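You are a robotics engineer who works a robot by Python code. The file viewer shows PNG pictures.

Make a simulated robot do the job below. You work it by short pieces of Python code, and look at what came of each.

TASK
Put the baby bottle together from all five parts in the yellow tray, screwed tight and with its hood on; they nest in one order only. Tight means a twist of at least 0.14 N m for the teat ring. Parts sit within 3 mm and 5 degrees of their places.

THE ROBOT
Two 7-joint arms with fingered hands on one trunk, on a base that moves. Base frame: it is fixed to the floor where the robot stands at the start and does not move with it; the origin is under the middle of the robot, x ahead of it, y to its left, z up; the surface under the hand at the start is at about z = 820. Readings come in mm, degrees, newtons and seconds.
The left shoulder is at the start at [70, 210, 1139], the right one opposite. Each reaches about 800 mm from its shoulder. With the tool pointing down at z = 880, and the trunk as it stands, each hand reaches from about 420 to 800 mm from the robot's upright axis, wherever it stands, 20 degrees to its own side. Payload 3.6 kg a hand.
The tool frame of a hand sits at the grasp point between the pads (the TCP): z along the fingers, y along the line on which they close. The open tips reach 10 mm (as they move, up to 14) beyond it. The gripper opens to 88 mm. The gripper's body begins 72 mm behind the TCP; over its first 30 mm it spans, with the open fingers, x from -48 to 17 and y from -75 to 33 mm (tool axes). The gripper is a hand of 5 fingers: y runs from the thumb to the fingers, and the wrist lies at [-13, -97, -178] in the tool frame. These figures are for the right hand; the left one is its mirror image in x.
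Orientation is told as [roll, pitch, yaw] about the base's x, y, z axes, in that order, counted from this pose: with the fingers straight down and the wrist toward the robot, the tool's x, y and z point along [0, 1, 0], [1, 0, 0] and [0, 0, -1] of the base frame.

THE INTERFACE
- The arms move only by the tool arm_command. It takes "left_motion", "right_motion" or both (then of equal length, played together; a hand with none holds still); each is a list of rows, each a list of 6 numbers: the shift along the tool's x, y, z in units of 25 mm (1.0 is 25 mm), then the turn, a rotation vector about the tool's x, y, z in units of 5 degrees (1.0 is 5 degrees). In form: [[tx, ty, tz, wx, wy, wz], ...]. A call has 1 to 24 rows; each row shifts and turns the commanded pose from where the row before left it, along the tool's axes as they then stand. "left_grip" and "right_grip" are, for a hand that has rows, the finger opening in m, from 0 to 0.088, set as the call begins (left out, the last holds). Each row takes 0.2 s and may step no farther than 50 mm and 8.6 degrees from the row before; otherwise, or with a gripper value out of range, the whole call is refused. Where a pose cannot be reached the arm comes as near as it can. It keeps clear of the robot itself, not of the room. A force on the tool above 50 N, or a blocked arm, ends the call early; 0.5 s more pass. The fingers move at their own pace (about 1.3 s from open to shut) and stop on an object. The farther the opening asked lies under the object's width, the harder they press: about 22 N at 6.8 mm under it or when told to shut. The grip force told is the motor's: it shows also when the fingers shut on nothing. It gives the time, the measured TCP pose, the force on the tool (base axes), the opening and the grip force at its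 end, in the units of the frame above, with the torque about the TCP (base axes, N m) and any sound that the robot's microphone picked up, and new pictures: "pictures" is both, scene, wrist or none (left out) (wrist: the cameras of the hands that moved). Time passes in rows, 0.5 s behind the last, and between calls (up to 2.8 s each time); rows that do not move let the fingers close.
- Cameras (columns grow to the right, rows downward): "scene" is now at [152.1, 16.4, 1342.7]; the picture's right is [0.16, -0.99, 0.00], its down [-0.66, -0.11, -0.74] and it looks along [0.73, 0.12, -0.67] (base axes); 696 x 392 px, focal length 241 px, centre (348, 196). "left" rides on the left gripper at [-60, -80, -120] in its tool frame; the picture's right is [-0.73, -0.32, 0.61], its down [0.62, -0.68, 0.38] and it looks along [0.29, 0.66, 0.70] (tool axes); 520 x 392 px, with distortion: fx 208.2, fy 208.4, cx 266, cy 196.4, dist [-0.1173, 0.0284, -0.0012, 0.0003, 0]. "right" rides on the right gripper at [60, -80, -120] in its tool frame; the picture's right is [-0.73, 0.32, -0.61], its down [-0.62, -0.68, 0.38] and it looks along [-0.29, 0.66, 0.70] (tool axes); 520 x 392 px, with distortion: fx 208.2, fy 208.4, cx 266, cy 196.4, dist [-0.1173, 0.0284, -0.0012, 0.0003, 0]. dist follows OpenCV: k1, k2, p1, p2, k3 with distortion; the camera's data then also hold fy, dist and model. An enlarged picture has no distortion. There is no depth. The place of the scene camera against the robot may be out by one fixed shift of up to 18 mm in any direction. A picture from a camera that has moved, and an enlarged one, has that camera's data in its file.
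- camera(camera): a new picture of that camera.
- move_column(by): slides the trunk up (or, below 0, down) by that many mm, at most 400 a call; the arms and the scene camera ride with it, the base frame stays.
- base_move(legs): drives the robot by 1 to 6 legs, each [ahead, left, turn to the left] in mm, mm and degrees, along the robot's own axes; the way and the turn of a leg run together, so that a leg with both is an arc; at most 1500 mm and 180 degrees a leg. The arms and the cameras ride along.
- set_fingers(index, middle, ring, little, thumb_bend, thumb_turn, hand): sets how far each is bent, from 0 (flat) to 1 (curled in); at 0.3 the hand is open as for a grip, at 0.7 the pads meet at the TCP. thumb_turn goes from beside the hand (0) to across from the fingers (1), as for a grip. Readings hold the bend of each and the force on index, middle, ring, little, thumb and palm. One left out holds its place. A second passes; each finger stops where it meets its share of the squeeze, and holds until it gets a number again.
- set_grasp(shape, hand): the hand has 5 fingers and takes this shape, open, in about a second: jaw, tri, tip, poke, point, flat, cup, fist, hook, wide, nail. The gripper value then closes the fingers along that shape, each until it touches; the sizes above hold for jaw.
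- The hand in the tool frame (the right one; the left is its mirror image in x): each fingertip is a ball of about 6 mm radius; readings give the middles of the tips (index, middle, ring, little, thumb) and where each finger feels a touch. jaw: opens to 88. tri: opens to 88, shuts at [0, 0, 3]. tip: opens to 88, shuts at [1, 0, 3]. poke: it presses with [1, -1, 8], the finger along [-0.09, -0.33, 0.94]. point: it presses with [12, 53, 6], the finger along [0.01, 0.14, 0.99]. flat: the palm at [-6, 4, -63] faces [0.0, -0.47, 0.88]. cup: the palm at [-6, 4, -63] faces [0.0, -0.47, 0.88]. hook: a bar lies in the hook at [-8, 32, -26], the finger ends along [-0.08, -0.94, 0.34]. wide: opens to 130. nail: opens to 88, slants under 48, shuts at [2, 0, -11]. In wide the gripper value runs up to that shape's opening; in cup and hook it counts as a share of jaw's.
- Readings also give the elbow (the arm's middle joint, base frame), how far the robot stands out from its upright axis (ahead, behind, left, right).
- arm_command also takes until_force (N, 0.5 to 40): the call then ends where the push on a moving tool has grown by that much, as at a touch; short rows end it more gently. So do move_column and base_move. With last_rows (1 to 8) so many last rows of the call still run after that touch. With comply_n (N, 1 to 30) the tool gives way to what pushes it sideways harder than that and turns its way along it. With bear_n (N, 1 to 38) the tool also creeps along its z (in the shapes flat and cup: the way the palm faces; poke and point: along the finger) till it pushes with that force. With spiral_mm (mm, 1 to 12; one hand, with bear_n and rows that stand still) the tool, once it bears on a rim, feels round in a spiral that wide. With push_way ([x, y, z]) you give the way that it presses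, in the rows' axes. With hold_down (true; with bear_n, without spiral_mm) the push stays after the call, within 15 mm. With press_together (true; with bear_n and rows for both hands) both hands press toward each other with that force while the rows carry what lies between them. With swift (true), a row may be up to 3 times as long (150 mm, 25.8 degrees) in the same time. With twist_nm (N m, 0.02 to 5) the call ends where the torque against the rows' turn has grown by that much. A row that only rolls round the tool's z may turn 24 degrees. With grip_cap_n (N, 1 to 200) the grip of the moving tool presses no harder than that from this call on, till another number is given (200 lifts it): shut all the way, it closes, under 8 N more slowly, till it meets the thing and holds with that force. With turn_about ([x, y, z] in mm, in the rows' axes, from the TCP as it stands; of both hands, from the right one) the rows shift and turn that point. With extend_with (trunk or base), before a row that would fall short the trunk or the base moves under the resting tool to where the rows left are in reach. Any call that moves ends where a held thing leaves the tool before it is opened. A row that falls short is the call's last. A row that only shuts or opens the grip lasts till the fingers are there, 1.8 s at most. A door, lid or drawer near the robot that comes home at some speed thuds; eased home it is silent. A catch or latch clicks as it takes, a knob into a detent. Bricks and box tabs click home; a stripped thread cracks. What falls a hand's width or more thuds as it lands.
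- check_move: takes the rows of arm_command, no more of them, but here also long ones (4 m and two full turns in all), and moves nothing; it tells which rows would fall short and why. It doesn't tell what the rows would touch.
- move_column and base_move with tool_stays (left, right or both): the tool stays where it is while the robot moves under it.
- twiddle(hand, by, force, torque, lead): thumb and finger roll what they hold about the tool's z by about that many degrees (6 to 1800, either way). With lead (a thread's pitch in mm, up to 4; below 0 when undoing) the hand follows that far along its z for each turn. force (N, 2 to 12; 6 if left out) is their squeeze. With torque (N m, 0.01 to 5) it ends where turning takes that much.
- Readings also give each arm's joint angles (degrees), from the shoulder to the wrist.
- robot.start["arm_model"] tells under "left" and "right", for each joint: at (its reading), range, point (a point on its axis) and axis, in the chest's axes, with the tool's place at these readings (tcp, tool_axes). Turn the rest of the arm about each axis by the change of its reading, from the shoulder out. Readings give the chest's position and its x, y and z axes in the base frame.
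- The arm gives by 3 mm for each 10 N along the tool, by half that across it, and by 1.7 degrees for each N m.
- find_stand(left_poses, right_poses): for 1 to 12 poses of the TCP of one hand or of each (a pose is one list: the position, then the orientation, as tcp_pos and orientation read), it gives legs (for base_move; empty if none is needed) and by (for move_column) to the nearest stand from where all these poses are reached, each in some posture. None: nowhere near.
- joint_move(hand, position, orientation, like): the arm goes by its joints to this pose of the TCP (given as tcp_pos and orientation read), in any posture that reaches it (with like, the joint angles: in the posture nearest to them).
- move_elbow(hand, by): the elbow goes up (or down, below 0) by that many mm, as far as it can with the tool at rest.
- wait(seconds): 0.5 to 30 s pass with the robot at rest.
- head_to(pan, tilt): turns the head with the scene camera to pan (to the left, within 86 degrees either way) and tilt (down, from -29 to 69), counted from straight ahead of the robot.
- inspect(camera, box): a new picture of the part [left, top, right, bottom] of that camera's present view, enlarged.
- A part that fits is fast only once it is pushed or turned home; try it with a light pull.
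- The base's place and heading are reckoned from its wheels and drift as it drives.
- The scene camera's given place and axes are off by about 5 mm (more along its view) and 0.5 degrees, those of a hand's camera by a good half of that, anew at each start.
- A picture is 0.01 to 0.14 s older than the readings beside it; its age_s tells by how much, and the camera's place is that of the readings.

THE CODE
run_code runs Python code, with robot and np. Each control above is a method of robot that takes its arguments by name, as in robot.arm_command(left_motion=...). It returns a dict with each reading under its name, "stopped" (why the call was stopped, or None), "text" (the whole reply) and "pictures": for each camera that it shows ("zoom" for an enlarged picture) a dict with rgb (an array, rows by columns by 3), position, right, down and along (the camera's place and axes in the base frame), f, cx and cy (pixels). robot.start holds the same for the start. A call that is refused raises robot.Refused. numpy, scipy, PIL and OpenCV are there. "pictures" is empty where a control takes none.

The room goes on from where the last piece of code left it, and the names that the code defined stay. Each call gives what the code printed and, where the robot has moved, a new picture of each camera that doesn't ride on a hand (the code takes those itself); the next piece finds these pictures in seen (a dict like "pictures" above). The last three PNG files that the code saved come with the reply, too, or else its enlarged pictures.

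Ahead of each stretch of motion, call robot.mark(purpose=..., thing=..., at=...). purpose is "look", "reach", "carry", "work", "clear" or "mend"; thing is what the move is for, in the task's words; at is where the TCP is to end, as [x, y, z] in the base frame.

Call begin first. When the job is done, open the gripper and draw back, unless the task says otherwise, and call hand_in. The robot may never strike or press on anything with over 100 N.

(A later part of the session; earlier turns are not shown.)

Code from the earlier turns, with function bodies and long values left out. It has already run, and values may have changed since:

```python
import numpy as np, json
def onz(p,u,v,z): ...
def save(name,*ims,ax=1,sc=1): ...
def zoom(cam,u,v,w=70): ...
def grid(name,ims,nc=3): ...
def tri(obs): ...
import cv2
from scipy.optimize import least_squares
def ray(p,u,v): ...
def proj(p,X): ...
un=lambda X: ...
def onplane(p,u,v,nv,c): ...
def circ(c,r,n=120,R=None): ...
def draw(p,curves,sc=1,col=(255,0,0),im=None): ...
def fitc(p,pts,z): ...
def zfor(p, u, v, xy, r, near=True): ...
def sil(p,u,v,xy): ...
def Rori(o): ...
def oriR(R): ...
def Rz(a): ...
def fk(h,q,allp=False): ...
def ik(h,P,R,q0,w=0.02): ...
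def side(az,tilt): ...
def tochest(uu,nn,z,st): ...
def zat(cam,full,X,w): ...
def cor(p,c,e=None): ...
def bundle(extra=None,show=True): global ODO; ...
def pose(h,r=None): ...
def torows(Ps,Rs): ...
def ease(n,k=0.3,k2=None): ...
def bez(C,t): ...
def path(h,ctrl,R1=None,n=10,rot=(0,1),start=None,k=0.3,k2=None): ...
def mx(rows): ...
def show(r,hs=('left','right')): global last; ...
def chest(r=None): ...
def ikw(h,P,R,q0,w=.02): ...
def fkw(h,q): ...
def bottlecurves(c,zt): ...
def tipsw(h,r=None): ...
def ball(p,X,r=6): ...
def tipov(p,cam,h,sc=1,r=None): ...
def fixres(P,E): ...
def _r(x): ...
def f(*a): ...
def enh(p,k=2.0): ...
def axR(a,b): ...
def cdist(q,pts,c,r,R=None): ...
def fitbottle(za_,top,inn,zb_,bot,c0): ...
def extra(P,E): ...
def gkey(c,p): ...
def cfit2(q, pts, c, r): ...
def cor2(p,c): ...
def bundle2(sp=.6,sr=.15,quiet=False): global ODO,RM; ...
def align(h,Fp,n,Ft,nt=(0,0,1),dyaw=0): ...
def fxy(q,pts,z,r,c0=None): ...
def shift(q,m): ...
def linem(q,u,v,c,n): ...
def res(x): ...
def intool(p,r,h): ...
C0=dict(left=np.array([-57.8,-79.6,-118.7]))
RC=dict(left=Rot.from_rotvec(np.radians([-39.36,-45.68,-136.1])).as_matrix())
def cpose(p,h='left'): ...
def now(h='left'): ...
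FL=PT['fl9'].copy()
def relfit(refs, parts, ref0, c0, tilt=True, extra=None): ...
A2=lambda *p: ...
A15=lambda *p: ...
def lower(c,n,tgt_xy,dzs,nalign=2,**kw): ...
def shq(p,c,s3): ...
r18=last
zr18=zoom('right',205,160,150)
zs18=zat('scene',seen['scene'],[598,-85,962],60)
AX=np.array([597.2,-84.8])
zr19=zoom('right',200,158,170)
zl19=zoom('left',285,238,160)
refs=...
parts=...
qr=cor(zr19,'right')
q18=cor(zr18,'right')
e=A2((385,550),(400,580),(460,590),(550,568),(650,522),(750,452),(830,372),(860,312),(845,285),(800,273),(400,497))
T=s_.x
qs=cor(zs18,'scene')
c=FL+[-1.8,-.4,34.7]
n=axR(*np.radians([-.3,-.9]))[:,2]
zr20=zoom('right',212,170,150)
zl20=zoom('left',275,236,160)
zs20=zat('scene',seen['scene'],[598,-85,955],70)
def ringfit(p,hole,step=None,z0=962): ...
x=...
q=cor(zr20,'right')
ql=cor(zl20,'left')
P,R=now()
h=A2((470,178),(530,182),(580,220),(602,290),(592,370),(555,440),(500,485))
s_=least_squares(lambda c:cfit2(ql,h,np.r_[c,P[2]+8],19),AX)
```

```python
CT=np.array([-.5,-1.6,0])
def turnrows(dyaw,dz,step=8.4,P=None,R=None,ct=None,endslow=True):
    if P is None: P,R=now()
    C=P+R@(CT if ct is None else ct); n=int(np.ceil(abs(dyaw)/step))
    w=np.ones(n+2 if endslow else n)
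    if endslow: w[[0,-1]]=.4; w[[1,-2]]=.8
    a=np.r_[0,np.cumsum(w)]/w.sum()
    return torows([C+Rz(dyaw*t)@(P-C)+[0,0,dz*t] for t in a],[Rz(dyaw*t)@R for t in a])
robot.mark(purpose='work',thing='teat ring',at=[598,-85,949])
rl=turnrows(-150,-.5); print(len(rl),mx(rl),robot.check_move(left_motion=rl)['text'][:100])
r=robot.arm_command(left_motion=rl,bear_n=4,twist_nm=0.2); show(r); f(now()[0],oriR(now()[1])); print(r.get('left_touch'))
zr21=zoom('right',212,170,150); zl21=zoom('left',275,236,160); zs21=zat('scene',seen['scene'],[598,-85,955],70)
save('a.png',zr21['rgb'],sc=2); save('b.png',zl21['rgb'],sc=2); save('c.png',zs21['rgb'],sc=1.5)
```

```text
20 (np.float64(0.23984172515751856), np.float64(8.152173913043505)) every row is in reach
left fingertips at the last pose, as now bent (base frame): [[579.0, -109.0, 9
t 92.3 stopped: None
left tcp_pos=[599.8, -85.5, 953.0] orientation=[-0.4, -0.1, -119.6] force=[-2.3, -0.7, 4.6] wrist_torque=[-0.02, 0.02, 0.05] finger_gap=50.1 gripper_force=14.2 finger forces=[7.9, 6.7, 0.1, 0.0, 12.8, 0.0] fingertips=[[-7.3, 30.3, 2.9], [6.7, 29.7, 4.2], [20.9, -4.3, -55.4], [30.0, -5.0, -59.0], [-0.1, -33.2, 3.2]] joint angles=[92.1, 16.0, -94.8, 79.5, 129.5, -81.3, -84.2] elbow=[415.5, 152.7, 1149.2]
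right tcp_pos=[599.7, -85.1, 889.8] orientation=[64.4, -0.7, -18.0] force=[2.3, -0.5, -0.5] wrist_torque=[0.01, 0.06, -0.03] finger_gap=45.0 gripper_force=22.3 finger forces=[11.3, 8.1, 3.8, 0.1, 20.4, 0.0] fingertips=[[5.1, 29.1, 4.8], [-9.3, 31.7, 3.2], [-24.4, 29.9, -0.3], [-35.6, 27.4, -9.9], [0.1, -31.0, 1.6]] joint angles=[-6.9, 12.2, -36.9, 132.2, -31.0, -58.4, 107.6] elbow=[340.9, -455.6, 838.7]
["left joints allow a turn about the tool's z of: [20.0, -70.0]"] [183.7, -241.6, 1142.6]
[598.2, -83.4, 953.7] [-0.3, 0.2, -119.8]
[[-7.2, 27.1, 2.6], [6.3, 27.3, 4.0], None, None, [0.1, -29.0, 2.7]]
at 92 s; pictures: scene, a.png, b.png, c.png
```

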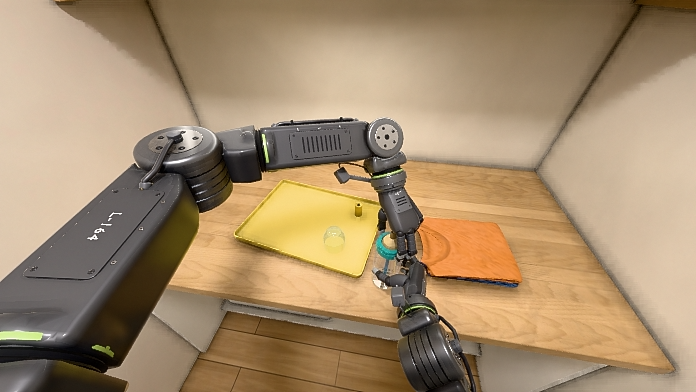

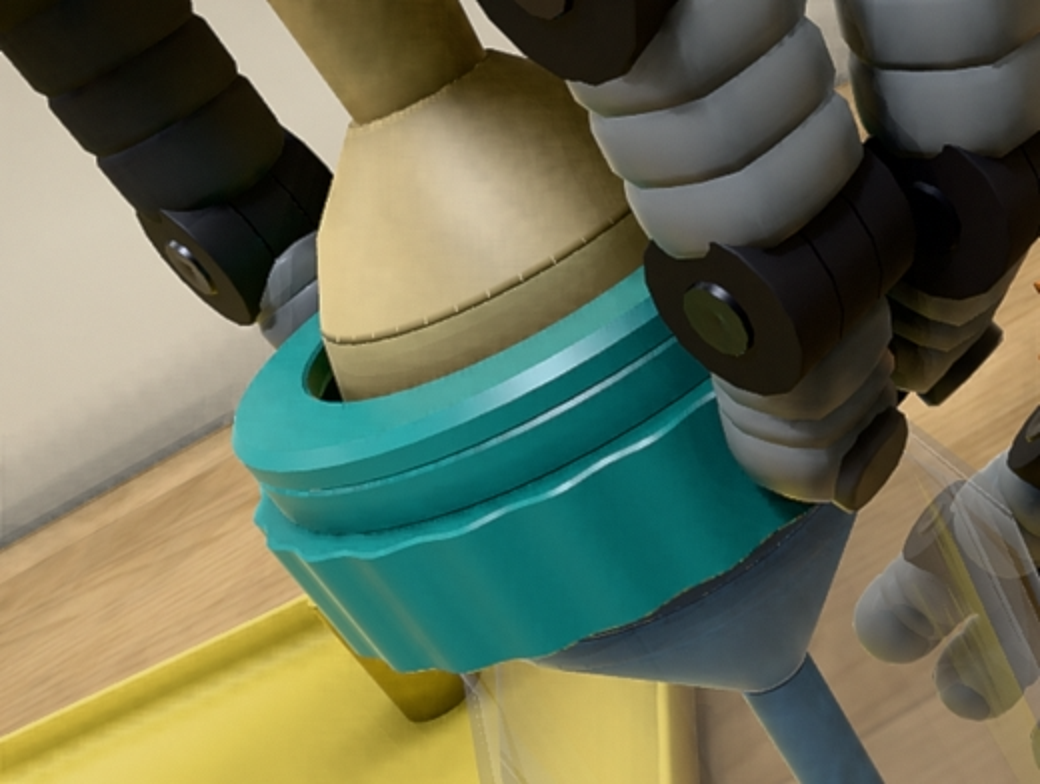

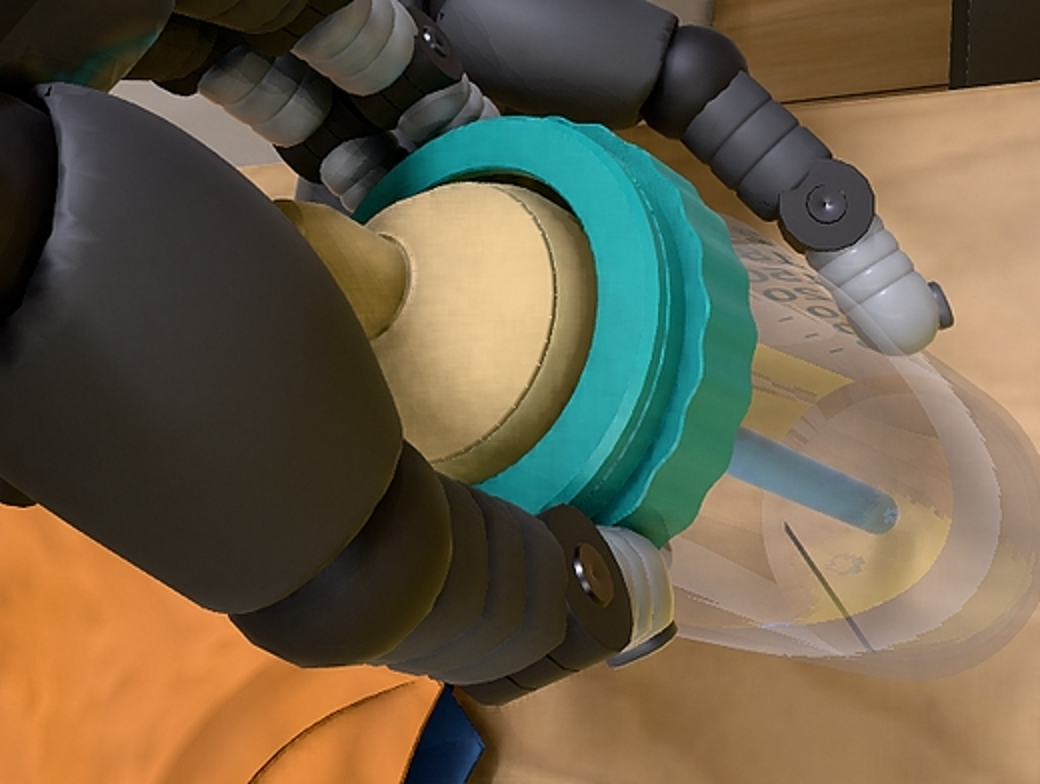

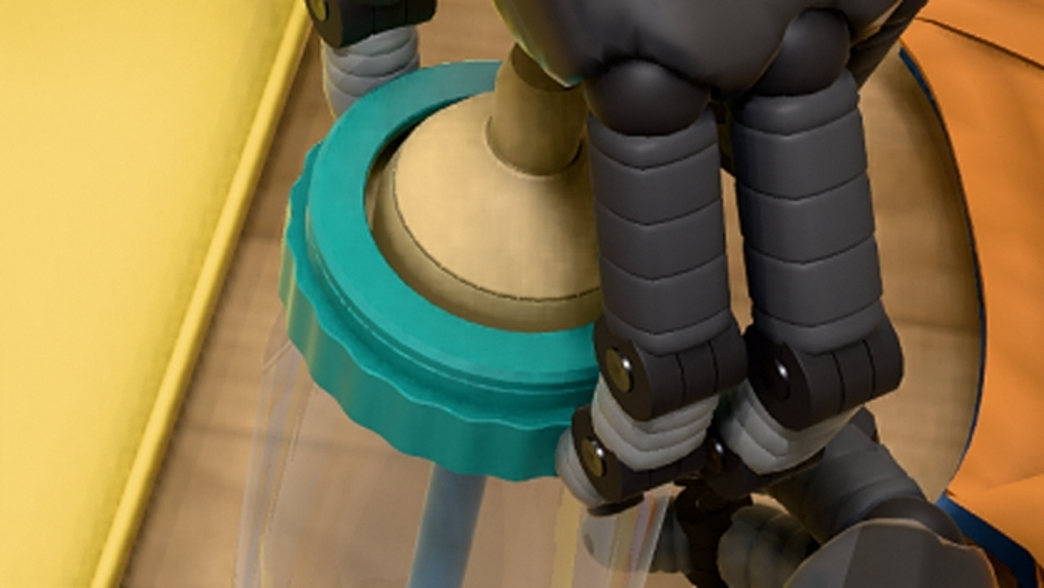

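```python
def masks(p):
    hsv=cv2.cvtColor(p['rgb'],cv2.COLOR_RGB2HSV).astype(int); H,S,V=hsv[...,0],hsv[...,1],hsv[...,2]
    return (H>72)&(H<95)&(S>110)&(V>35),(H>12)&(H<30)&(S>60)&(V>50)
def ringz(p=None,xy=None):
    p=p or zoom('right',212,170,150); q=cor(p,'right'); teal,tan=masks(p)
    P,R=cpose(p,'right'); xy=(P+R@BOT)[:2]; zs=[]
    for u in range(175,345,3):
        col=teal[:,u]
        for v in range(40,260):
            if tan[v-4:v-1,u].all() and col[v+1:v+5].all() and not col[v-1] and col[v]: zs.append(zfor(q,u+.5,v,xy,19)); break
    zs=np.array(zs)-(P+R@BOT)[2]; return np.median(zs).round(2),zs.std().round(2),len(zs)
Pr_,Rr_=pose('right',r18); RC['right']=Rr_.T@np.stack([zr18['right'],zr18['down'],zr18['along']],1); C0['right']=Rr_.T@(zr18['position']-Pr_)
BOT=Rr_.T@(np.array([596.6,-85.5,951.0])-Pr_)
print(ringz(zr20),ringz(zr21))
def back(dyaw,dz):
    n=int(np.ceil(abs(dyaw)/20)); w=np.ones(n+2); w[[0,-1]]=.4; w[[1,-2]]=.8; w/=w.sum()
    rows=[[0,0,-dz/25/2,0,0,0]]*2+[[0,0,0,0,0,-dyaw*x/5] for x in w]
    r=robot.arm_command(left_motion=rows,left_grip=0.07,turn_about=CT.tolist()); show(r); P,R=now(); f(P,oriR(R),'ring',ringz()); return r
r=back(152,1.0)
zr22=zoom('right',212,170,150); zl22=zoom('left',275,236,160)
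save('a.png',zr22['rgb'],sc=2); save('b.png',zl22['rgb'],sc=2)
```

```text
numpy/_core/fromnumeric.py:3860: RuntimeWarning: Mean of empty slice.
  return _methods._mean(a, axis=axis, dtype=dtype,
numpy/_core/_methods.py:144: RuntimeWarning: invalid value encountered in scalar divide
  ret = ret.dtype.type(ret / rcount)
numpy/_core/_methods.py:222: RuntimeWarning: Degrees of freedom <= 0 for slice
  ret = _var(a, axis=axis, dtype=dtype, out=out, ddof=ddof,
numpy/_core/_methods.py:180: RuntimeWarning: invalid value encountered in divide
  arrmean = um.true_divide(arrmean, div, out=arrmean,
numpy/_core/_methods.py:214: RuntimeWarning: invalid value encountered in scalar divide
  ret = ret.dtype.type(ret / rcount)
(np.float64(nan), np.float64(nan), 0) (np.float64(nan), np.float64(nan), 0)
t 96.2 stopped: None
left tcp_pos=[601.1, -84.0, 952.2] orientation=[0.4, 0.1, 32.3] force=[-0.4, -0.7, 0.0] wrist_torque=[-0.01, 0.02, -0.01] finger_gap=71.3 gripper_force=0.1 finger forces=[0.0, 0.0, 0.0, 0.1, 0.0, 0.1] fingertips=[[-7.7, 40.5, 3.5], [7.2, 40.3, 3.3], [20.8, -6.1, -46.6], [31.4, -7.1, -51.8], [0.3, -42.5, 3.0]] joint angles=[119.7, 7.1, -119.1, 115.8, 71.7, -71.7, 120.5] elbow=[405.1, 100.4, 1280.3]
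right tcp_pos=[599.4, -85.2, 890.0] orientation=[64.5, -0.6, -17.9] force=[-0.9, 1.3, 1.5] wrist_torque=[0.0, 0.0, 0.05] finger_gap=44.9 gripper_force=22.2 finger forces=[10.4, 7.6, 3.6, 0.0, 21.2, 0.0] fingertips=[[5.1, 29.1, 4.8], [-9.3, 31.7, 3.2], [-24.4, 29.9, -0.3], [-35.6, 27.4, -9.9], [0.4, -31.4, 1.0]] joint angles=[-7.0, 12.3, -36.9, 132.2, -31.1, -58.2, 107.6] elbow=[337.4, -455.3, 836.9]
["left joints allow a turn about the tool's z of: [60.0, -60.0]"] [183.7, -241.8, 1143.1]
[603.2, -83.9, 954.2] [0.5, 0.2, 32.3] ring [nan, nan, 0]
at 96 s; pictures: scene, a.png, b.png
```

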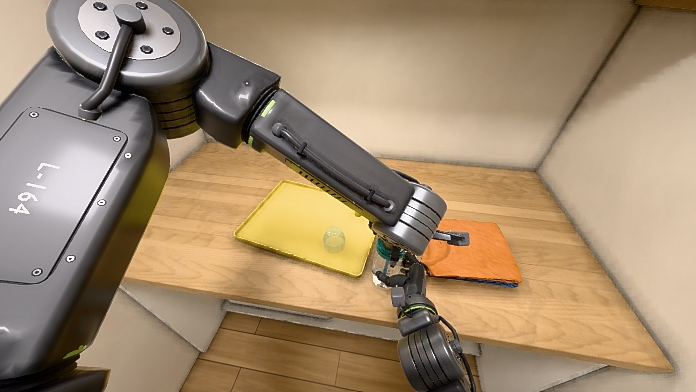

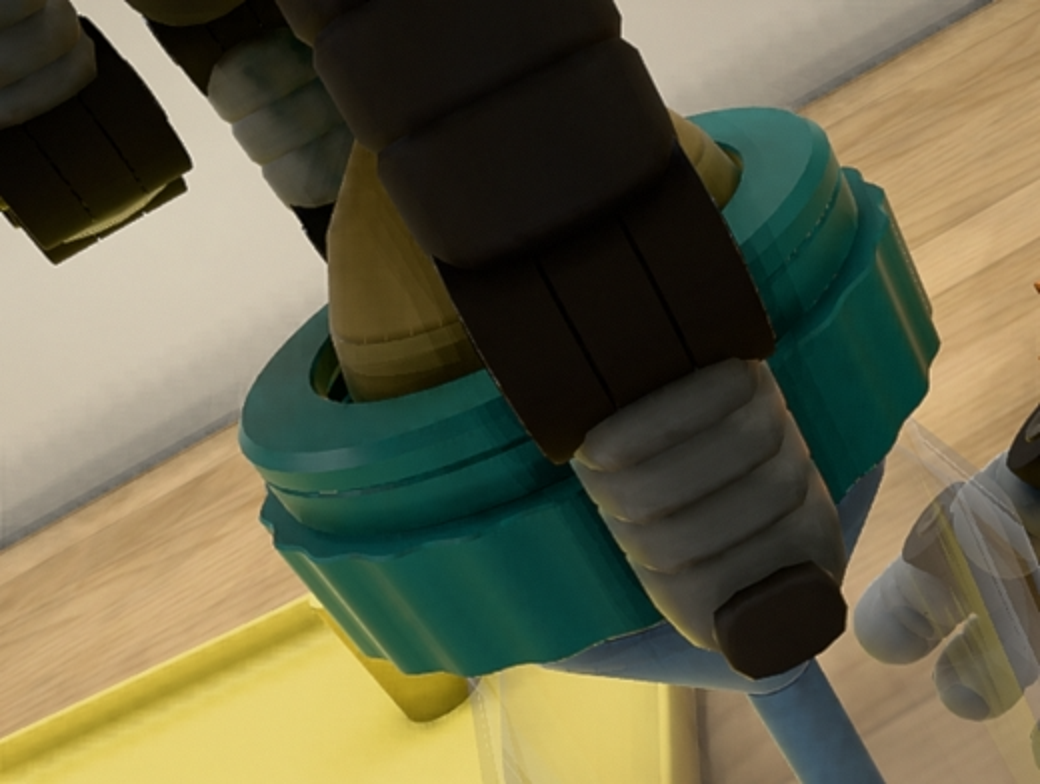

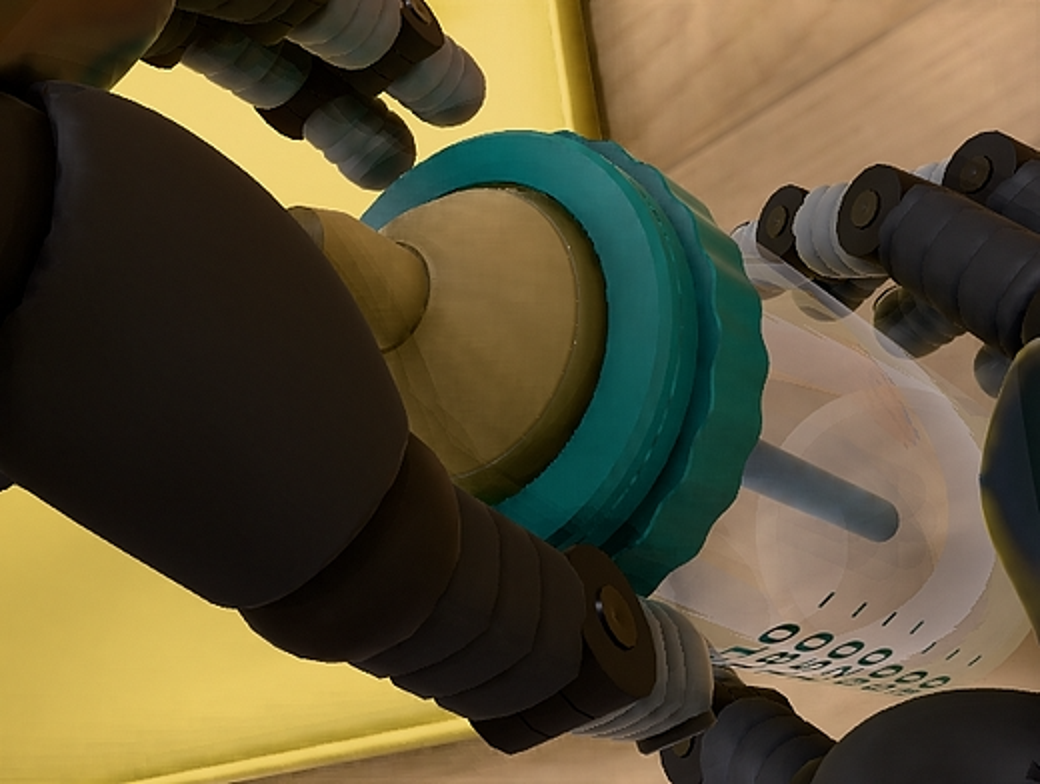

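```python
def ringz(p=None):
    p=p or zoom('right',212,170,150); q=cor(p,'right'); teal,tan=masks(p)
    P,R=cpose(p,'right'); B=P+R@BOT; zs=[]
    for u in range(178,345,2):
        col=teal[:,u]
        for v in range(40,260):
            if tan[v-7:v-3,u].all() and col[v:v+5].all() and not col[v-1]: zs.append(zfor(q,u+.5,v-.7,B[:2],19)); break
    zs=np.array(zs)-B[2]; return (np.median(zs).round(2),zs.std().round(2),len(zs)) if len(zs) else None
print(ringz(zr20),ringz(zr21),ringz(zr22))
def ringtool(zl):
    # the ring's middle in the tool frame, from the teal/tan edge of its hole and its top's outline
    q=cor(zl,'left'); P,R=cpose(zl); teal,tan=masks(zl); pts=[]
    for v in range(105,235,4):
        for u in range(230,330):
            if tan[v,u-7:u-3].all() and teal[v,u:u+5].all() and not teal[v,u-1]: pts.append((u-.7,v+.5)); break
    out=[]
    for dz in (7,8,9):
        s_=least_squares(lambda c:cfit2(q,pts,np.r_[c,P[2]+dz],19),P[:2]); out.append((R.T@(np.r_[s_.x,P[2]+dz]-P),s_.fun.std()*10))
    return out,len(pts)
f(ringtool(zl20)); f(ringtool(zl21)); f(ringtool(zl22))
```

```text
None (np.float64(11.43), np.float64(0.05), 72) None
[[[[-0.1, -0.0, -7.0], nan], [[-0.1, -0.1, -8.0], nan], [[-0.1, -0.1, -9.0], nan]], 0]
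[[[[0.3, 0.3, -7.0], 0.8], [[-0.1, -0.3, -8.0], 0.7], [[-0.5, -0.9, -9.0], 0.6]], 33]
[[[[0.1, -0.0, -7.0], nan], [[0.1, -0.0, -8.0], nan], [[0.1, -0.0, -9.0], nan]], 0]
at 96 s; pictures: none, as the robot has not moved
```

```python
def masks(p):
    im=cv2.GaussianBlur(p['rgb'].astype(np.float32),(0,0),.7); R_,G_,B_=im[...,0],im[...,1],im[...,2]
    k=(G_-R_)/(G_+R_+8); return k>.15,(k<.05)&((R_-B_)/(R_+B_+8)>.15)&(R_>35)
print(ringz(zr20),ringz(zr21),ringz(zr22))
f(ringtool(zl20)); f(ringtool(zl21)); f(ringtool(zl22))
```

```text
(np.float64(12.82), np.float64(5.53), 13) (np.float64(11.59), np.float64(0.05), 72) (np.float64(11.42), np.float64(4.02), 11)
[[[[0.4, -0.5, -7.0], 0.9], [[0.1, -1.2, -8.0], 0.9], [[-0.2, -1.9, -9.0], 0.9]], 13]
[[[[0.4, 0.4, -7.0], 0.6], [[-0.0, -0.2, -8.0], 0.6], [[-0.4, -0.8, -9.0], 0.6]], 33]
[[[[0.3, -2.3, -7.0], 0.7], [[-0.1, -3.0, -8.0], 0.7], [[-0.4, -3.7, -9.0], 0.7]], 20]
at 96 s; pictures: none, as the robot has not moved
```

```python
CT=np.array([-.2,-1.0,0])
def stroke(dyaw=-148,off=None,lim=0.2,step=8.4,cap=16,dzc=0):
    P,R=now()
    if off is None:
        off=ringtool(zoom('left',275,236,160))[0][1][0]
    d=np.r_[(off-CT)[:2],0]; f('ring in tool',off)
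    assert np.linalg.norm(d)<4
    P2=P+R@d+[0,0,dzc]; R2=Rori([0,0,oriR(R)[2]])
    rows=torows([P,P2],[R,R2])+[[0]*6]*3+turnrows(dyaw,dyaw*3/360,step,P2,R2)
    assert len(rows)<=24,len(rows)
    r=robot.arm_command(left_motion=rows,left_grip=0.0,grip_cap_n=cap,twist_nm=lim); show(r); P,R=now(); f(P,oriR(R),'ring',ringz() or 'none'); return r
r=stroke()
zr=zoom('right',212,170,150); zl=zoom('left',275,236,160); f(ringtool(zl)); grid('a.png',[zr,zl],2)
```

```text
ring in tool [-0.1, -3.0, -8.0]
t 101.4 stopped: None
left tcp_pos=[598.4, -87.0, 951.0] orientation=[0.0, -0.1, -115.6] force=[1.9, -1.2, 0.8] wrist_torque=[0.02, -0.02, 0.01] finger_gap=49.2 gripper_force=15.8 finger forces=[8.3, 7.1, 0.0, 0.0, 14.4, 0.0] fingertips=[[-6.7, 30.3, 3.3], [8.1, 28.9, 3.5], [21.0, -3.7, -54.5], [30.2, -4.4, -59.3], [1.2, -32.3, 3.1]] joint angles=[95.0, 17.6, -99.6, 82.4, 132.9, -75.1, -82.8] elbow=[409.0, 160.4, 1165.6]
right tcp_pos=[599.3, -84.9, 889.9] orientation=[64.4, -0.7, -18.0] force=[-1.0, 1.2, 0.5] wrist_torque=[-0.07, -0.03, -0.06] finger_gap=45.0 gripper_force=21.9 finger forces=[10.4, 7.3, 3.5, 0.0, 22.1, 0.1] fingertips=[[5.1, 29.1, 4.8], [-9.6, 30.9, 3.7], [-23.2, 28.9, -0.3], [-35.6, 27.4, -9.9], [0.4, -31.4, 1.0]] joint angles=[-7.1, 12.2, -37.0, 132.2, -31.4, -58.2, 107.6] elbow=[336.1, -454.9, 838.9]
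["left joints allow a turn about the tool's z of: [20.0, -70.0]"] [185.1, -241.9, 1143.1]
[595.2, -85.1, 951.8] [-0.0, -0.1, -115.6] ring [9.7, 0.2, 84]
[[[[0.6, 0.7, -7.0], 0.7], [[0.2, 0.1, -8.0], 0.6], [[-0.2, -0.6, -9.0], 0.6]], 33]
at 101 s; pictures: scene, a.png
```

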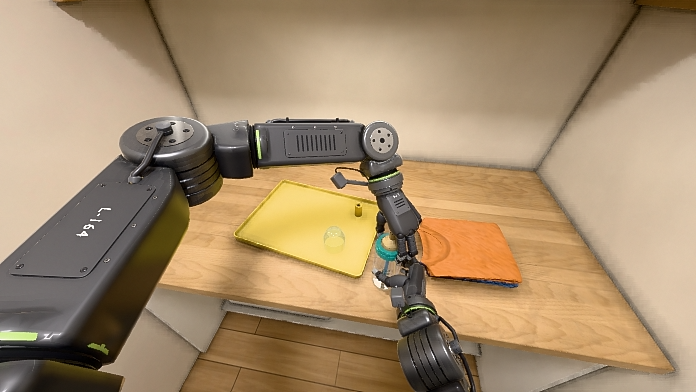

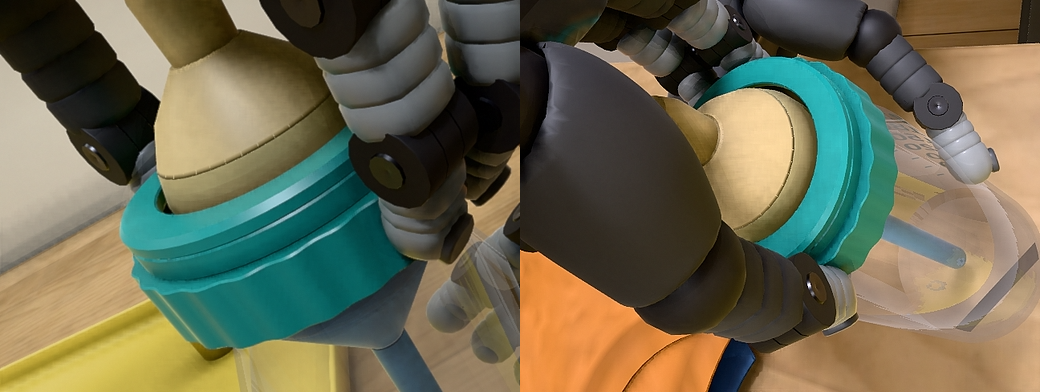

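```python
r=back(150,0)
r=stroke()
zr=zoom('right',212,170,150); zl=zoom('left',275,236,160); f(ringtool(zl)); grid('a.png',[zr,zl],2)
```

```text
t 105.6 stopped: None
left tcp_pos=[599.7, -84.2, 951.5] orientation=[0.1, -0.2, 34.6] force=[0.1, -0.6, 0.2] wrist_torque=[0.0, -0.03, 0.01] finger_gap=71.6 gripper_force=0.1 finger forces=[0.0, 0.0, 0.0, 0.0, 0.1, 0.0] fingertips=[[-7.1, 40.6, 4.8], [6.6, 40.7, 3.5], [20.7, -6.2, -46.5], [29.5, -7.4, -51.9], [-0.1, -42.5, 3.2]] joint angles=[122.5, 4.8, -121.6, 116.2, 73.6, -69.8, 124.4] elbow=[404.8, 88.2, 1296.0]
right tcp_pos=[599.5, -85.3, 890.1] orientation=[64.5, -0.7, -17.9] force=[-0.4, -0.1, 1.0] wrist_torque=[-0.04, 0.02, -0.01] finger_gap=44.9 gripper_force=22.4 finger forces=[10.7, 7.7, 2.9, 0.0, 20.4, 0.0] fingertips=[[5.1, 29.1, 4.8], [-8.0, 32.3, 2.8], [-23.2, 28.9, -0.3], [-35.6, 27.4, -9.9], [0.7, -31.9, 1.6]] joint angles=[-7.0, 12.3, -36.9, 132.3, -31.0, -58.3, 107.6] elbow=[337.6, -455.9, 838.7]
["left joints allow a turn about the tool's z of: [70.0, -60.0]"] [183.6, -241.4, 1143.0]
[600.6, -85.9, 951.5] [0.2, -0.2, 34.4] ring [11.2, 2.6, 6]
ring in tool [-2.0, -0.7, -8.0]
t 110.9 stopped: None
left tcp_pos=[599.0, -86.3, 950.2] orientation=[-0.3, -0.5, -113.5] force=[-1.6, -2.0, 0.6] wrist_torque=[0.02, 0.0, 0.01] finger_gap=50.0 gripper_force=15.8 finger forces=[8.1, 9.2, 0.1, 0.1, 15.0, 0.0] fingertips=[[-7.2, 27.7, 2.7], [6.9, 28.7, 2.8], [21.1, -4.0, -54.4], [31.4, -5.3, -58.4], [-0.7, -35.2, 3.4]] joint angles=[94.1, 18.0, -98.3, 82.5, 132.0, -74.9, -80.6] elbow=[406.4, 163.4, 1158.4]
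right tcp_pos=[599.8, -84.6, 889.7] orientation=[64.4, -0.7, -18.0] force=[1.2, 2.4, 0.7] wrist_torque=[-0.09, -0.03, -0.01] finger_gap=45.1 gripper_force=21.9 finger forces=[10.8, 7.8, 4.1, 0.1, 20.6, 0.0] fingertips=[[6.3, 29.7, 3.2], [-9.4, 31.1, 2.8], [-23.2, 28.9, -0.3], [-35.6, 27.4, -9.9], [-0.3, -30.9, 1.7]] joint angles=[-6.8, 12.1, -37.0, 132.4, -31.0, -58.6, 107.4] elbow=[339.1, -456.6, 836.4]
["left joints allow a turn about the tool's z of: [20.0, -60.0]"] [183.7, -240.3, 1140.6]
[598.8, -85.3, 949.5] [-0.1, -0.5, -113.5] ring [10.0, 0.2, 84]
[[[[0.9, -0.8, -7.0], 0.9], [[0.5, -1.4, -8.0], 0.8], [[0.2, -2.0, -9.0], 0.7]], 33]
at 111 s; pictures: scene, a.png
```

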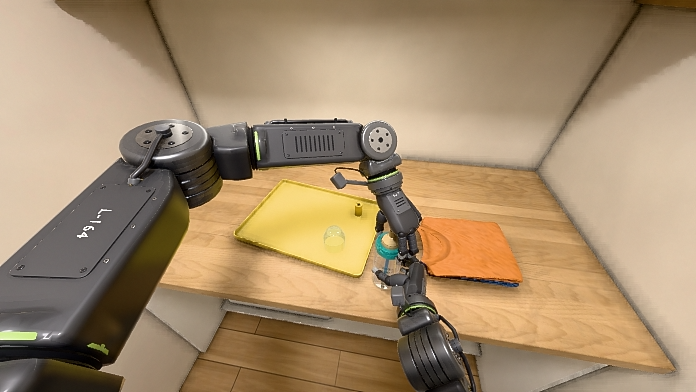

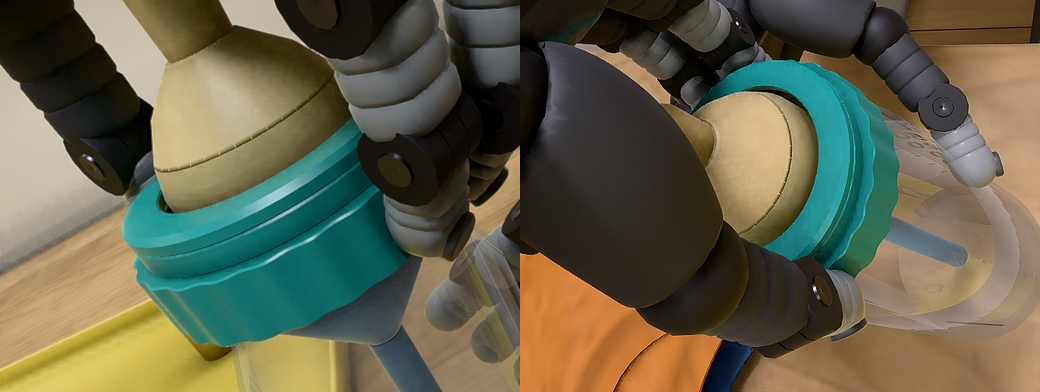

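```python
def ringrel(p,dbg=False):
    q=cor(p,'right'); teal,tan=masks(p); P,R=cpose(p,'right'); B=P+R@BOT
    g=cv2.GaussianBlur(p['rgb'].astype(np.float32).sum(2),(0,0),.8); e=[];l=[]
    for u in range(172,345,2):
        col=teal[:,u]
        for v in range(60,260):
            if tan[v-7:v-3,u].all() and col[v:v+5].all() and not col[v-1]:
                if not tan[v-90:v-4,u][-45:].all(): break
                e.append((u+.5,v-.7)); vs=np.arange(max(v-100,5),v-12); sc=(g[vs-3,u]+g[vs+3,u]-2*g[vs,u])/(g[vs,u]+20)*(tan[vs-4,u]&tan[vs+4,u]); l.append((u+.5,vs[sc.argmax()]+.5)); break
    if len(e)<5: return None
    ze=np.array([zfor(q,u,v,B[:2],19) for u,v in e]); zl_=np.array([zfor(q,u,v,B[:2],16.7) for u,v in l])
    return 'ring top over teat flange %.2f (edge %.2f line %.2f n %d)'%(11.5-(np.median(zl_)-np.median(ze)),np.median(ze)-B[2],np.median(zl_)-B[2],len(e))
zr24=zr
print(ringrel(zr21)); print(ringrel(zr24))
save('a.png',zr24['rgb'],sc=2)
```

```text
ring top over teat flange 8.51 (edge 11.60 line 14.59 n 54)
ring top over teat flange 6.19 (edge 10.03 line 15.34 n 83)
at 111 s; pictures: a.png
```

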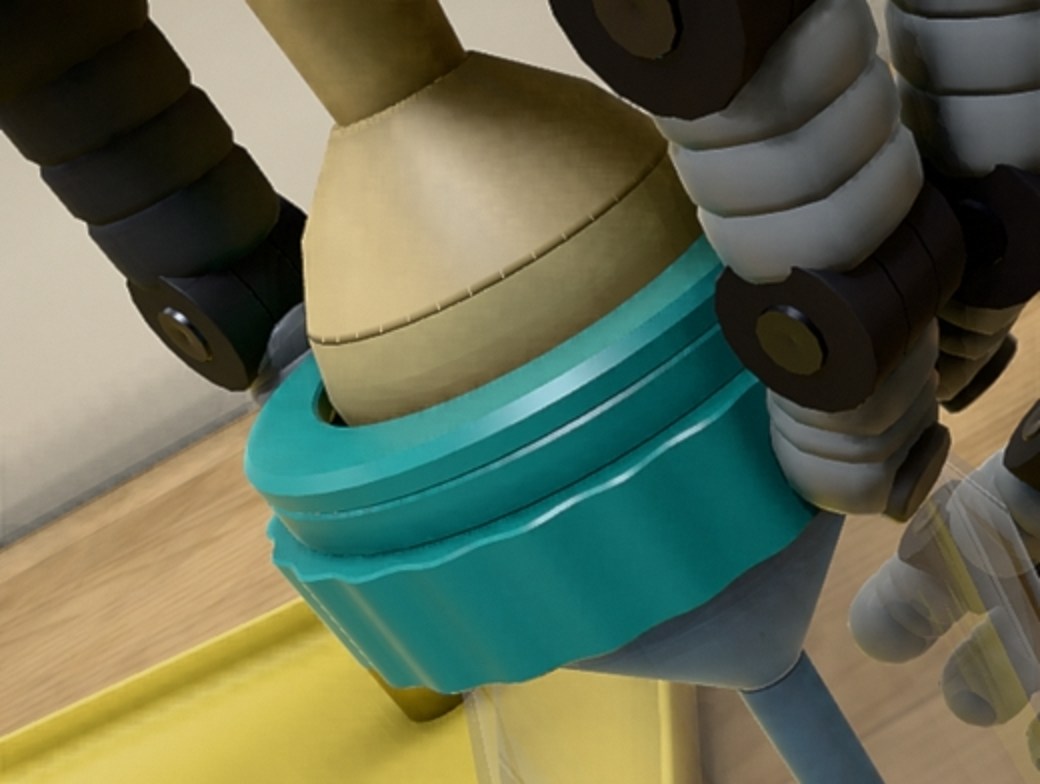

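```python
r=back(148,0)
o=ringtool(zoom('left',275,236,160)); f(o); off=CT+(o[0][1][0]-CT)*.6
r=stroke(off=off,cap=14,dzc=.3)
zr=zoom('right',212,170,150); zl=zoom('left',275,236,160); f(ringtool(zl)); print(ringrel(zr)); grid('a.png',[zr,zl],2)
```

```text
t 115.2 stopped: None
left tcp_pos=[599.9, -84.8, 949.5] orientation=[-0.2, 0.3, 34.5] force=[0.2, -0.4, -0.1] wrist_torque=[0.03, 0.05, 0.02] finger_gap=71.9 gripper_force=0.1 finger forces=[0.0, 0.1, 0.0, 0.0, 0.1, 0.0] fingertips=[[-6.8, 40.8, 3.6], [6.8, 40.7, 2.9], [21.4, -5.8, -46.9], [30.7, -6.5, -52.3], [-0.9, -41.8, 2.9]] joint angles=[121.8, 5.4, -121.1, 115.9, 73.5, -69.9, 123.8] elbow=[404.6, 88.0, 1289.2]
right tcp_pos=[599.5, -85.4, 889.8] orientation=[64.4, -0.8, -17.9] force=[0.7, 0.2, 1.4] wrist_torque=[-0.07, -0.01, 0.02] finger_gap=44.3 gripper_force=21.6 finger forces=[10.9, 8.0, 3.3, 0.0, 20.5, 0.0] fingertips=[[4.8, 30.2, 2.1], [-8.0, 29.8, 2.9], [-23.2, 28.9, -0.3], [-35.6, 27.4, -9.9], [-0.1, -32.0, 1.6]] joint angles=[-6.9, 12.3, -37.0, 132.3, -31.0, -58.4, 107.5] elbow=[341.0, -456.4, 836.9]
["left joints allow a turn about the tool's z of: [70.0, -60.0]"] [183.9, -241.1, 1140.7]
[601.7, -83.9, 950.9] [-0.2, 0.3, 34.5] ring [10.0, 0.5, 6]
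[[[[-0.4, -0.9, -7.0], 0.8], [[-0.7, -1.6, -8.0], 0.7], [[-1.1, -2.2, -9.0], 0.7]], 22]
ring in tool [-0.5, -1.3, -4.8]
t 121.7 stopped: None
left tcp_pos=[600.2, -88.5, 947.5] orientation=[0.4, -0.3, -113.3] force=[-1.2, -4.5, 0.7] wrist_torque=[-0.15, 0.09, 0.02] finger_gap=50.0 gripper_force=13.8 finger forces=[7.7, 7.9, 0.0, 0.0, 11.3, 0.1] fingertips=[[-7.2, 27.6, 3.3], [7.1, 27.7, 3.3], [21.5, -3.8, -55.0], [31.5, -5.7, -58.8], [1.3, -35.8, 2.4]] joint angles=[94.2, 18.3, -98.6, 83.1, 131.6, -73.9, -80.6] elbow=[408.6, 162.2, 1158.0]
right tcp_pos=[598.8, -83.9, 887.8] orientation=[64.4, -0.7, -18.0] force=[-0.2, 3.4, 0.5] wrist_torque=[-0.08, -0.04, -0.05] finger_gap=44.2 gripper_force=21.9 finger forces=[10.8, 7.6, 3.2, 0.0, 20.9, 0.1] fingertips=[[6.1, 30.4, 3.6], [-8.0, 29.8, 2.9], [-23.2, 28.9, -0.3], [-35.6, 27.4, -9.9], [0.9, -32.6, 2.1]] joint angles=[-6.8, 12.1, -37.1, 132.2, -31.1, -58.5, 107.4] elbow=[336.0, -455.9, 837.0]
["left joints allow a turn about the tool's z of: [20.0, -60.0]"] [184.2, -240.5, 1140.9]
[598.3, -86.0, 948.4] [0.4, -0.2, -113.3] ring [9.2, 0.2, 84]
[[[[0.1, -1.2, -7.0], 1.0], [[-0.3, -1.8, -8.0], 0.9], [[-0.6, -2.4, -9.0], 0.7]], 33]
ring top over teat flange 4.95 (edge 9.17 line 15.72 n 86)
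at 122 s; pictures: scene, a.png
```

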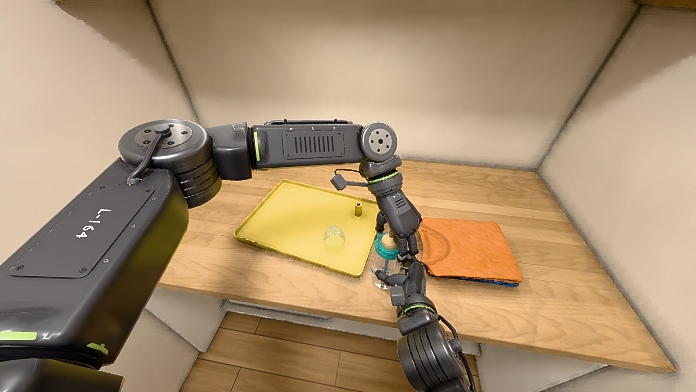

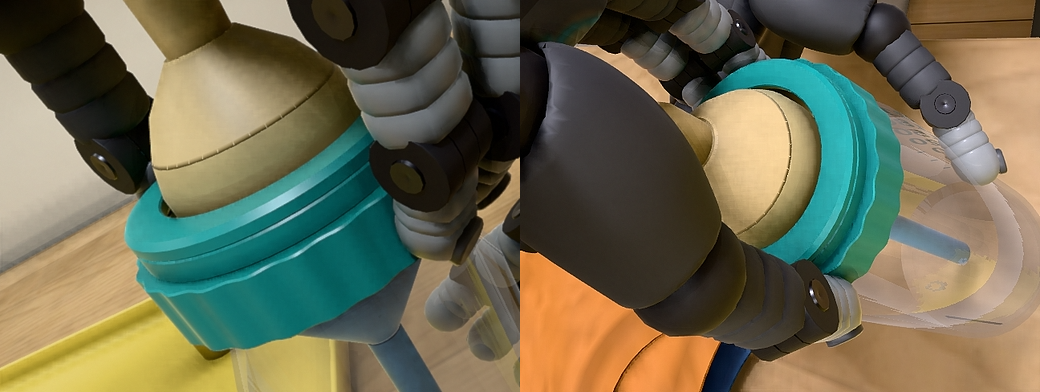

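```python
r=back(148,0.3)
def ringoff(zl,h):
    q=cor(zl,'left'); P,R=cpose(zl); teal,tan=masks(zl); pts=[]
    for v in range(105,235,4):
        for u in range(230,330):
            if tan[v,u-7:u-3].all() and teal[v,u:u+5].all() and not teal[v,u-1]: pts.append((u-.7,v+.5)); break
    z=954.0+h
    s_=least_squares(lambda c:cfit2(q,pts,np.r_[c,z],19),P[:2],loss='soft_l1',f_scale=.2); o=R.T@(np.r_[s_.x,z]-P)-[.7,1.3,0]; f('ring offset',o,len(pts)); return o
off=ringoff(zoom('left',275,236,160),4.95)
r=stroke(off=off,cap=14,dzc=0,step=8.4)
zr=zoom('right',212,170,150); zl=zoom('left',275,236,160); print(ringrel(zr)); grid('a.png',[zr,zl],2)
```

```text
t 126.0 stopped: None
left tcp_pos=[601.3, -85.9, 946.9] orientation=[0.1, -0.4, 34.5] force=[0.0, 0.2, 0.8] wrist_torque=[-0.02, 0.02, -0.01] finger_gap=71.8 gripper_force=0.1 finger forces=[0.0, 0.1, 0.0, 0.1, 0.0, 0.1] fingertips=[[-8.2, 41.4, 2.9], [7.0, 41.4, 2.6], [21.1, -5.5, -46.4], [30.6, -6.7, -52.0], [-0.3, -42.2, 3.0]] joint angles=[119.1, 6.4, -118.7, 115.8, 71.7, -73.6, 123.2] elbow=[411.1, 98.3, 1281.3]
right tcp_pos=[598.9, -85.8, 889.1] orientation=[64.5, -0.7, -17.9] force=[-0.5, 0.1, 0.9] wrist_torque=[-0.01, 0.01, 0.0] finger_gap=44.2 gripper_force=22.1 finger forces=[9.5, 8.0, 3.3, 0.0, 20.5, 0.0] fingertips=[[6.1, 30.4, 3.6], [-8.0, 29.8, 2.9], [-23.2, 28.9, -0.3], [-35.6, 27.4, -9.9], [0.1, -32.0, 1.9]] joint angles=[-6.8, 12.2, -37.0, 132.5, -30.9, -58.7, 107.3] elbow=[339.4, -455.9, 835.7]
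["left joints allow a turn about the tool's z of: [70.0, -60.0]"] [183.7, -241.7, 1139.7]
[602.8, -85.6, 948.7] [0.1, -0.2, 34.6] ring [8.3, 1.7, 16]
ring offset [-0.7, -4.1, -10.3] 20
ring in tool [-0.7, -4.1, -10.3]
t 131.3 stopped: None
left tcp_pos=[598.0, -88.7, 945.8] orientation=[-0.1, -0.1, -113.3] force=[-0.9, 1.4, 2.0] wrist_torque=[0.08, -0.01, 0.05] finger_gap=49.0 gripper_force=13.6 finger forces=[6.3, 7.7, 0.0, 0.0, 14.5, 0.0] fingertips=[[-7.3, 30.2, 4.6], [6.7, 30.3, 3.6], [21.0, -3.7, -54.6], [31.3, -5.2, -59.3], [-0.3, -33.3, 2.3]] joint angles=[93.3, 18.2, -97.8, 83.3, 130.5, -74.5, -79.7] elbow=[407.3, 161.5, 1154.4]
right tcp_pos=[598.6, -85.7, 890.3] orientation=[64.4, -0.8, -18.1] force=[2.0, -1.5, 0.6] wrist_torque=[-0.04, 0.01, 0.02] finger_gap=44.4 gripper_force=21.7 finger forces=[10.8, 8.7, 3.4, 0.1, 19.9, 0.1] fingertips=[[4.0, 29.6, 4.4], [-8.0, 29.8, 2.9], [-23.2, 28.9, -0.3], [-35.6, 27.4, -9.9], [1.1, -30.6, 2.1]] joint angles=[-7.1, 12.2, -36.9, 132.3, -31.3, -58.4, 107.6] elbow=[337.3, -456.1, 837.5]
["left joints allow a turn about the tool's z of: [20.0, -60.0]"] [183.4, -242.0, 1142.0]
[596.6, -85.9, 946.0] [-0.1, -0.0, -113.4] ring [7.1, 0.5, 80]
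ring top over teat flange 3.94 (edge 7.14 line 14.70 n 79)
at 131 s; pictures: scene, a.png
```

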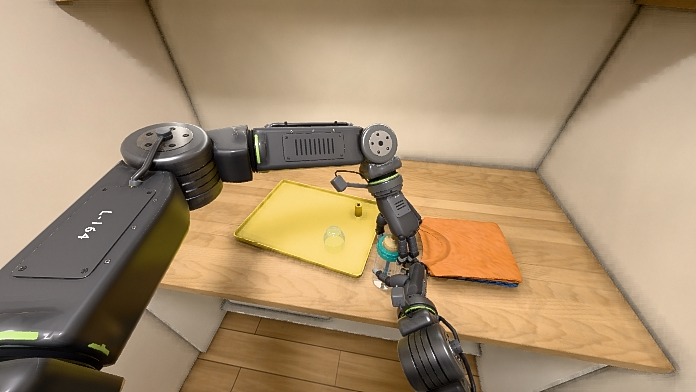

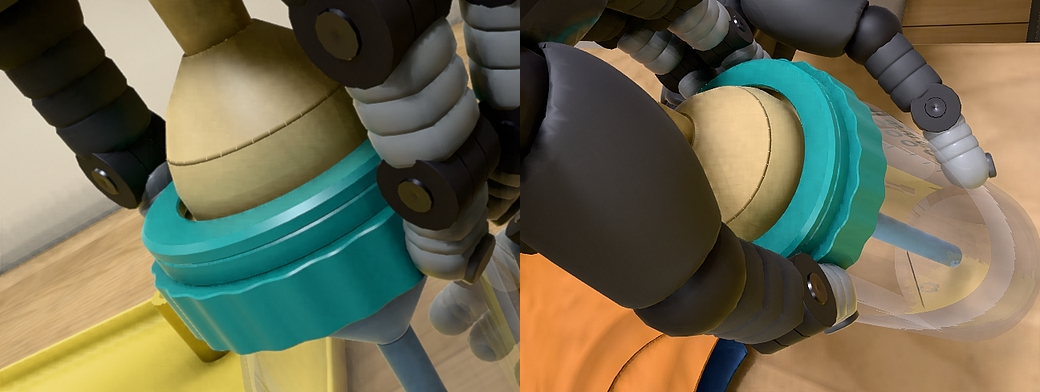

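```python
r=back(140,2.5)
off=ringoff(zoom('left',275,236,160),3.9); off[:2]=CT[:2]+(off-CT)[:2]*.8
r=stroke(dyaw=-112,off=off,cap=14,dzc=0,step=6.3)
zr=zoom('right',212,170,150); zl=zoom('left',275,236,160); print(ringrel(zr)); grid('a.png',[zr,zl],2)
```

```text
t 134.2 stopped: None
left tcp_pos=[597.6, -85.9, 948.5] orientation=[-0.3, -0.1, 26.5] force=[0.4, 0.1, -0.3] wrist_torque=[-0.01, -0.02, 0.03] finger_gap=71.5 gripper_force=0.0 finger forces=[0.1, 0.0, 0.0, 0.1, 0.0, 0.0] fingertips=[[-8.6, 41.7, 4.1], [7.0, 41.6, 4.3], [21.3, -6.1, -47.1], [29.8, -7.3, -51.9], [0.3, -41.4, 3.1]] joint angles=[119.1, 9.2, -119.0, 118.4, 67.8, -69.3, 117.9] elbow=[404.3, 112.6, 1277.0]
right tcp_pos=[598.9, -85.4, 889.1] orientation=[64.5, -0.7, -17.9] force=[0.1, 0.4, 1.7] wrist_torque=[-0.04, -0.01, -0.01] finger_gap=44.4 gripper_force=22.0 finger forces=[9.7, 8.3, 3.3, 0.1, 20.9, 0.0] fingertips=[[5.4, 30.3, 3.8], [-8.0, 29.8, 2.9], [-23.2, 28.9, -0.3], [-35.6, 27.4, -9.9], [-0.1, -32.3, 2.1]] joint angles=[-6.8, 12.2, -37.0, 132.5, -30.9, -58.7, 107.4] elbow=[337.3, -454.1, 837.0]
["left joints allow a turn about the tool's z of: [60.0, -70.0]"] [184.3, -241.3, 1140.2]
[599.6, -87.4, 948.7] [-0.3, -0.1, 26.5] ring [7.8, 0.7, 7]
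ring offset [-1.6, -1.7, -9.2] 22
ring in tool [-1.3, -1.6, -9.2]
t 138.9 stopped: stopped in row 22 (left hand): the torque grew by the amount asked; the commanded pose is now the measured one
left tcp_pos=[594.3, -91.9, 946.9] orientation=[-1.1, -0.7, -65.2] force=[-4.7, -4.2, 0.0] wrist_torque=[-0.34, 0.07, 0.24] finger_gap=31.7 gripper_force=13.9 finger forces=[5.1, 8.3, 9.4, 0.0, 16.8, 0.0] fingertips=[[-8.1, 22.0, 3.8], [9.2, 27.6, 4.3], [20.9, -5.4, -55.1], [30.6, -4.2, -59.2], [-17.9, -15.2, -0.9]] joint angles=[104.5, 28.2, -110.6, 106.0, 114.8, -38.1, -23.9] elbow=[364.8, 201.9, 1204.9]
right tcp_pos=[600.9, -82.1, 888.6] orientation=[64.2, -0.3, -19.4] force=[4.8, 4.1, 1.1] wrist_torque=[-0.01, 0.16, -0.27] finger_gap=44.4 gripper_force=22.1 finger forces=[11.1, 8.8, 4.0, 0.0, 21.7, 0.0] fingertips=[[5.1, 31.2, 2.8], [-8.4, 32.2, 3.1], [-23.2, 28.9, -0.3], [-35.6, 27.4, -9.9], [1.7, -30.0, 2.6]] joint angles=[-6.7, 10.8, -37.0, 131.6, -32.3, -59.4, 107.8] elbow=[334.7, -447.1, 837.2]
["left joints allow a turn about the tool's z of: [70.0, -10.0]", 'stopped in row 22 (left hand): the torque grew by the amount asked; the commanded pose is now the measured one'] [183.8, -241.5, 1141.7]
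[593.2, -93.0, 947.9] [-1.1, -0.7, -65.2] ring [9.8, 0.4, 73]
ring top over teat flange 4.55 (edge 9.75 line 16.70 n 73)
at 139 s; pictures: scene, a.png
```

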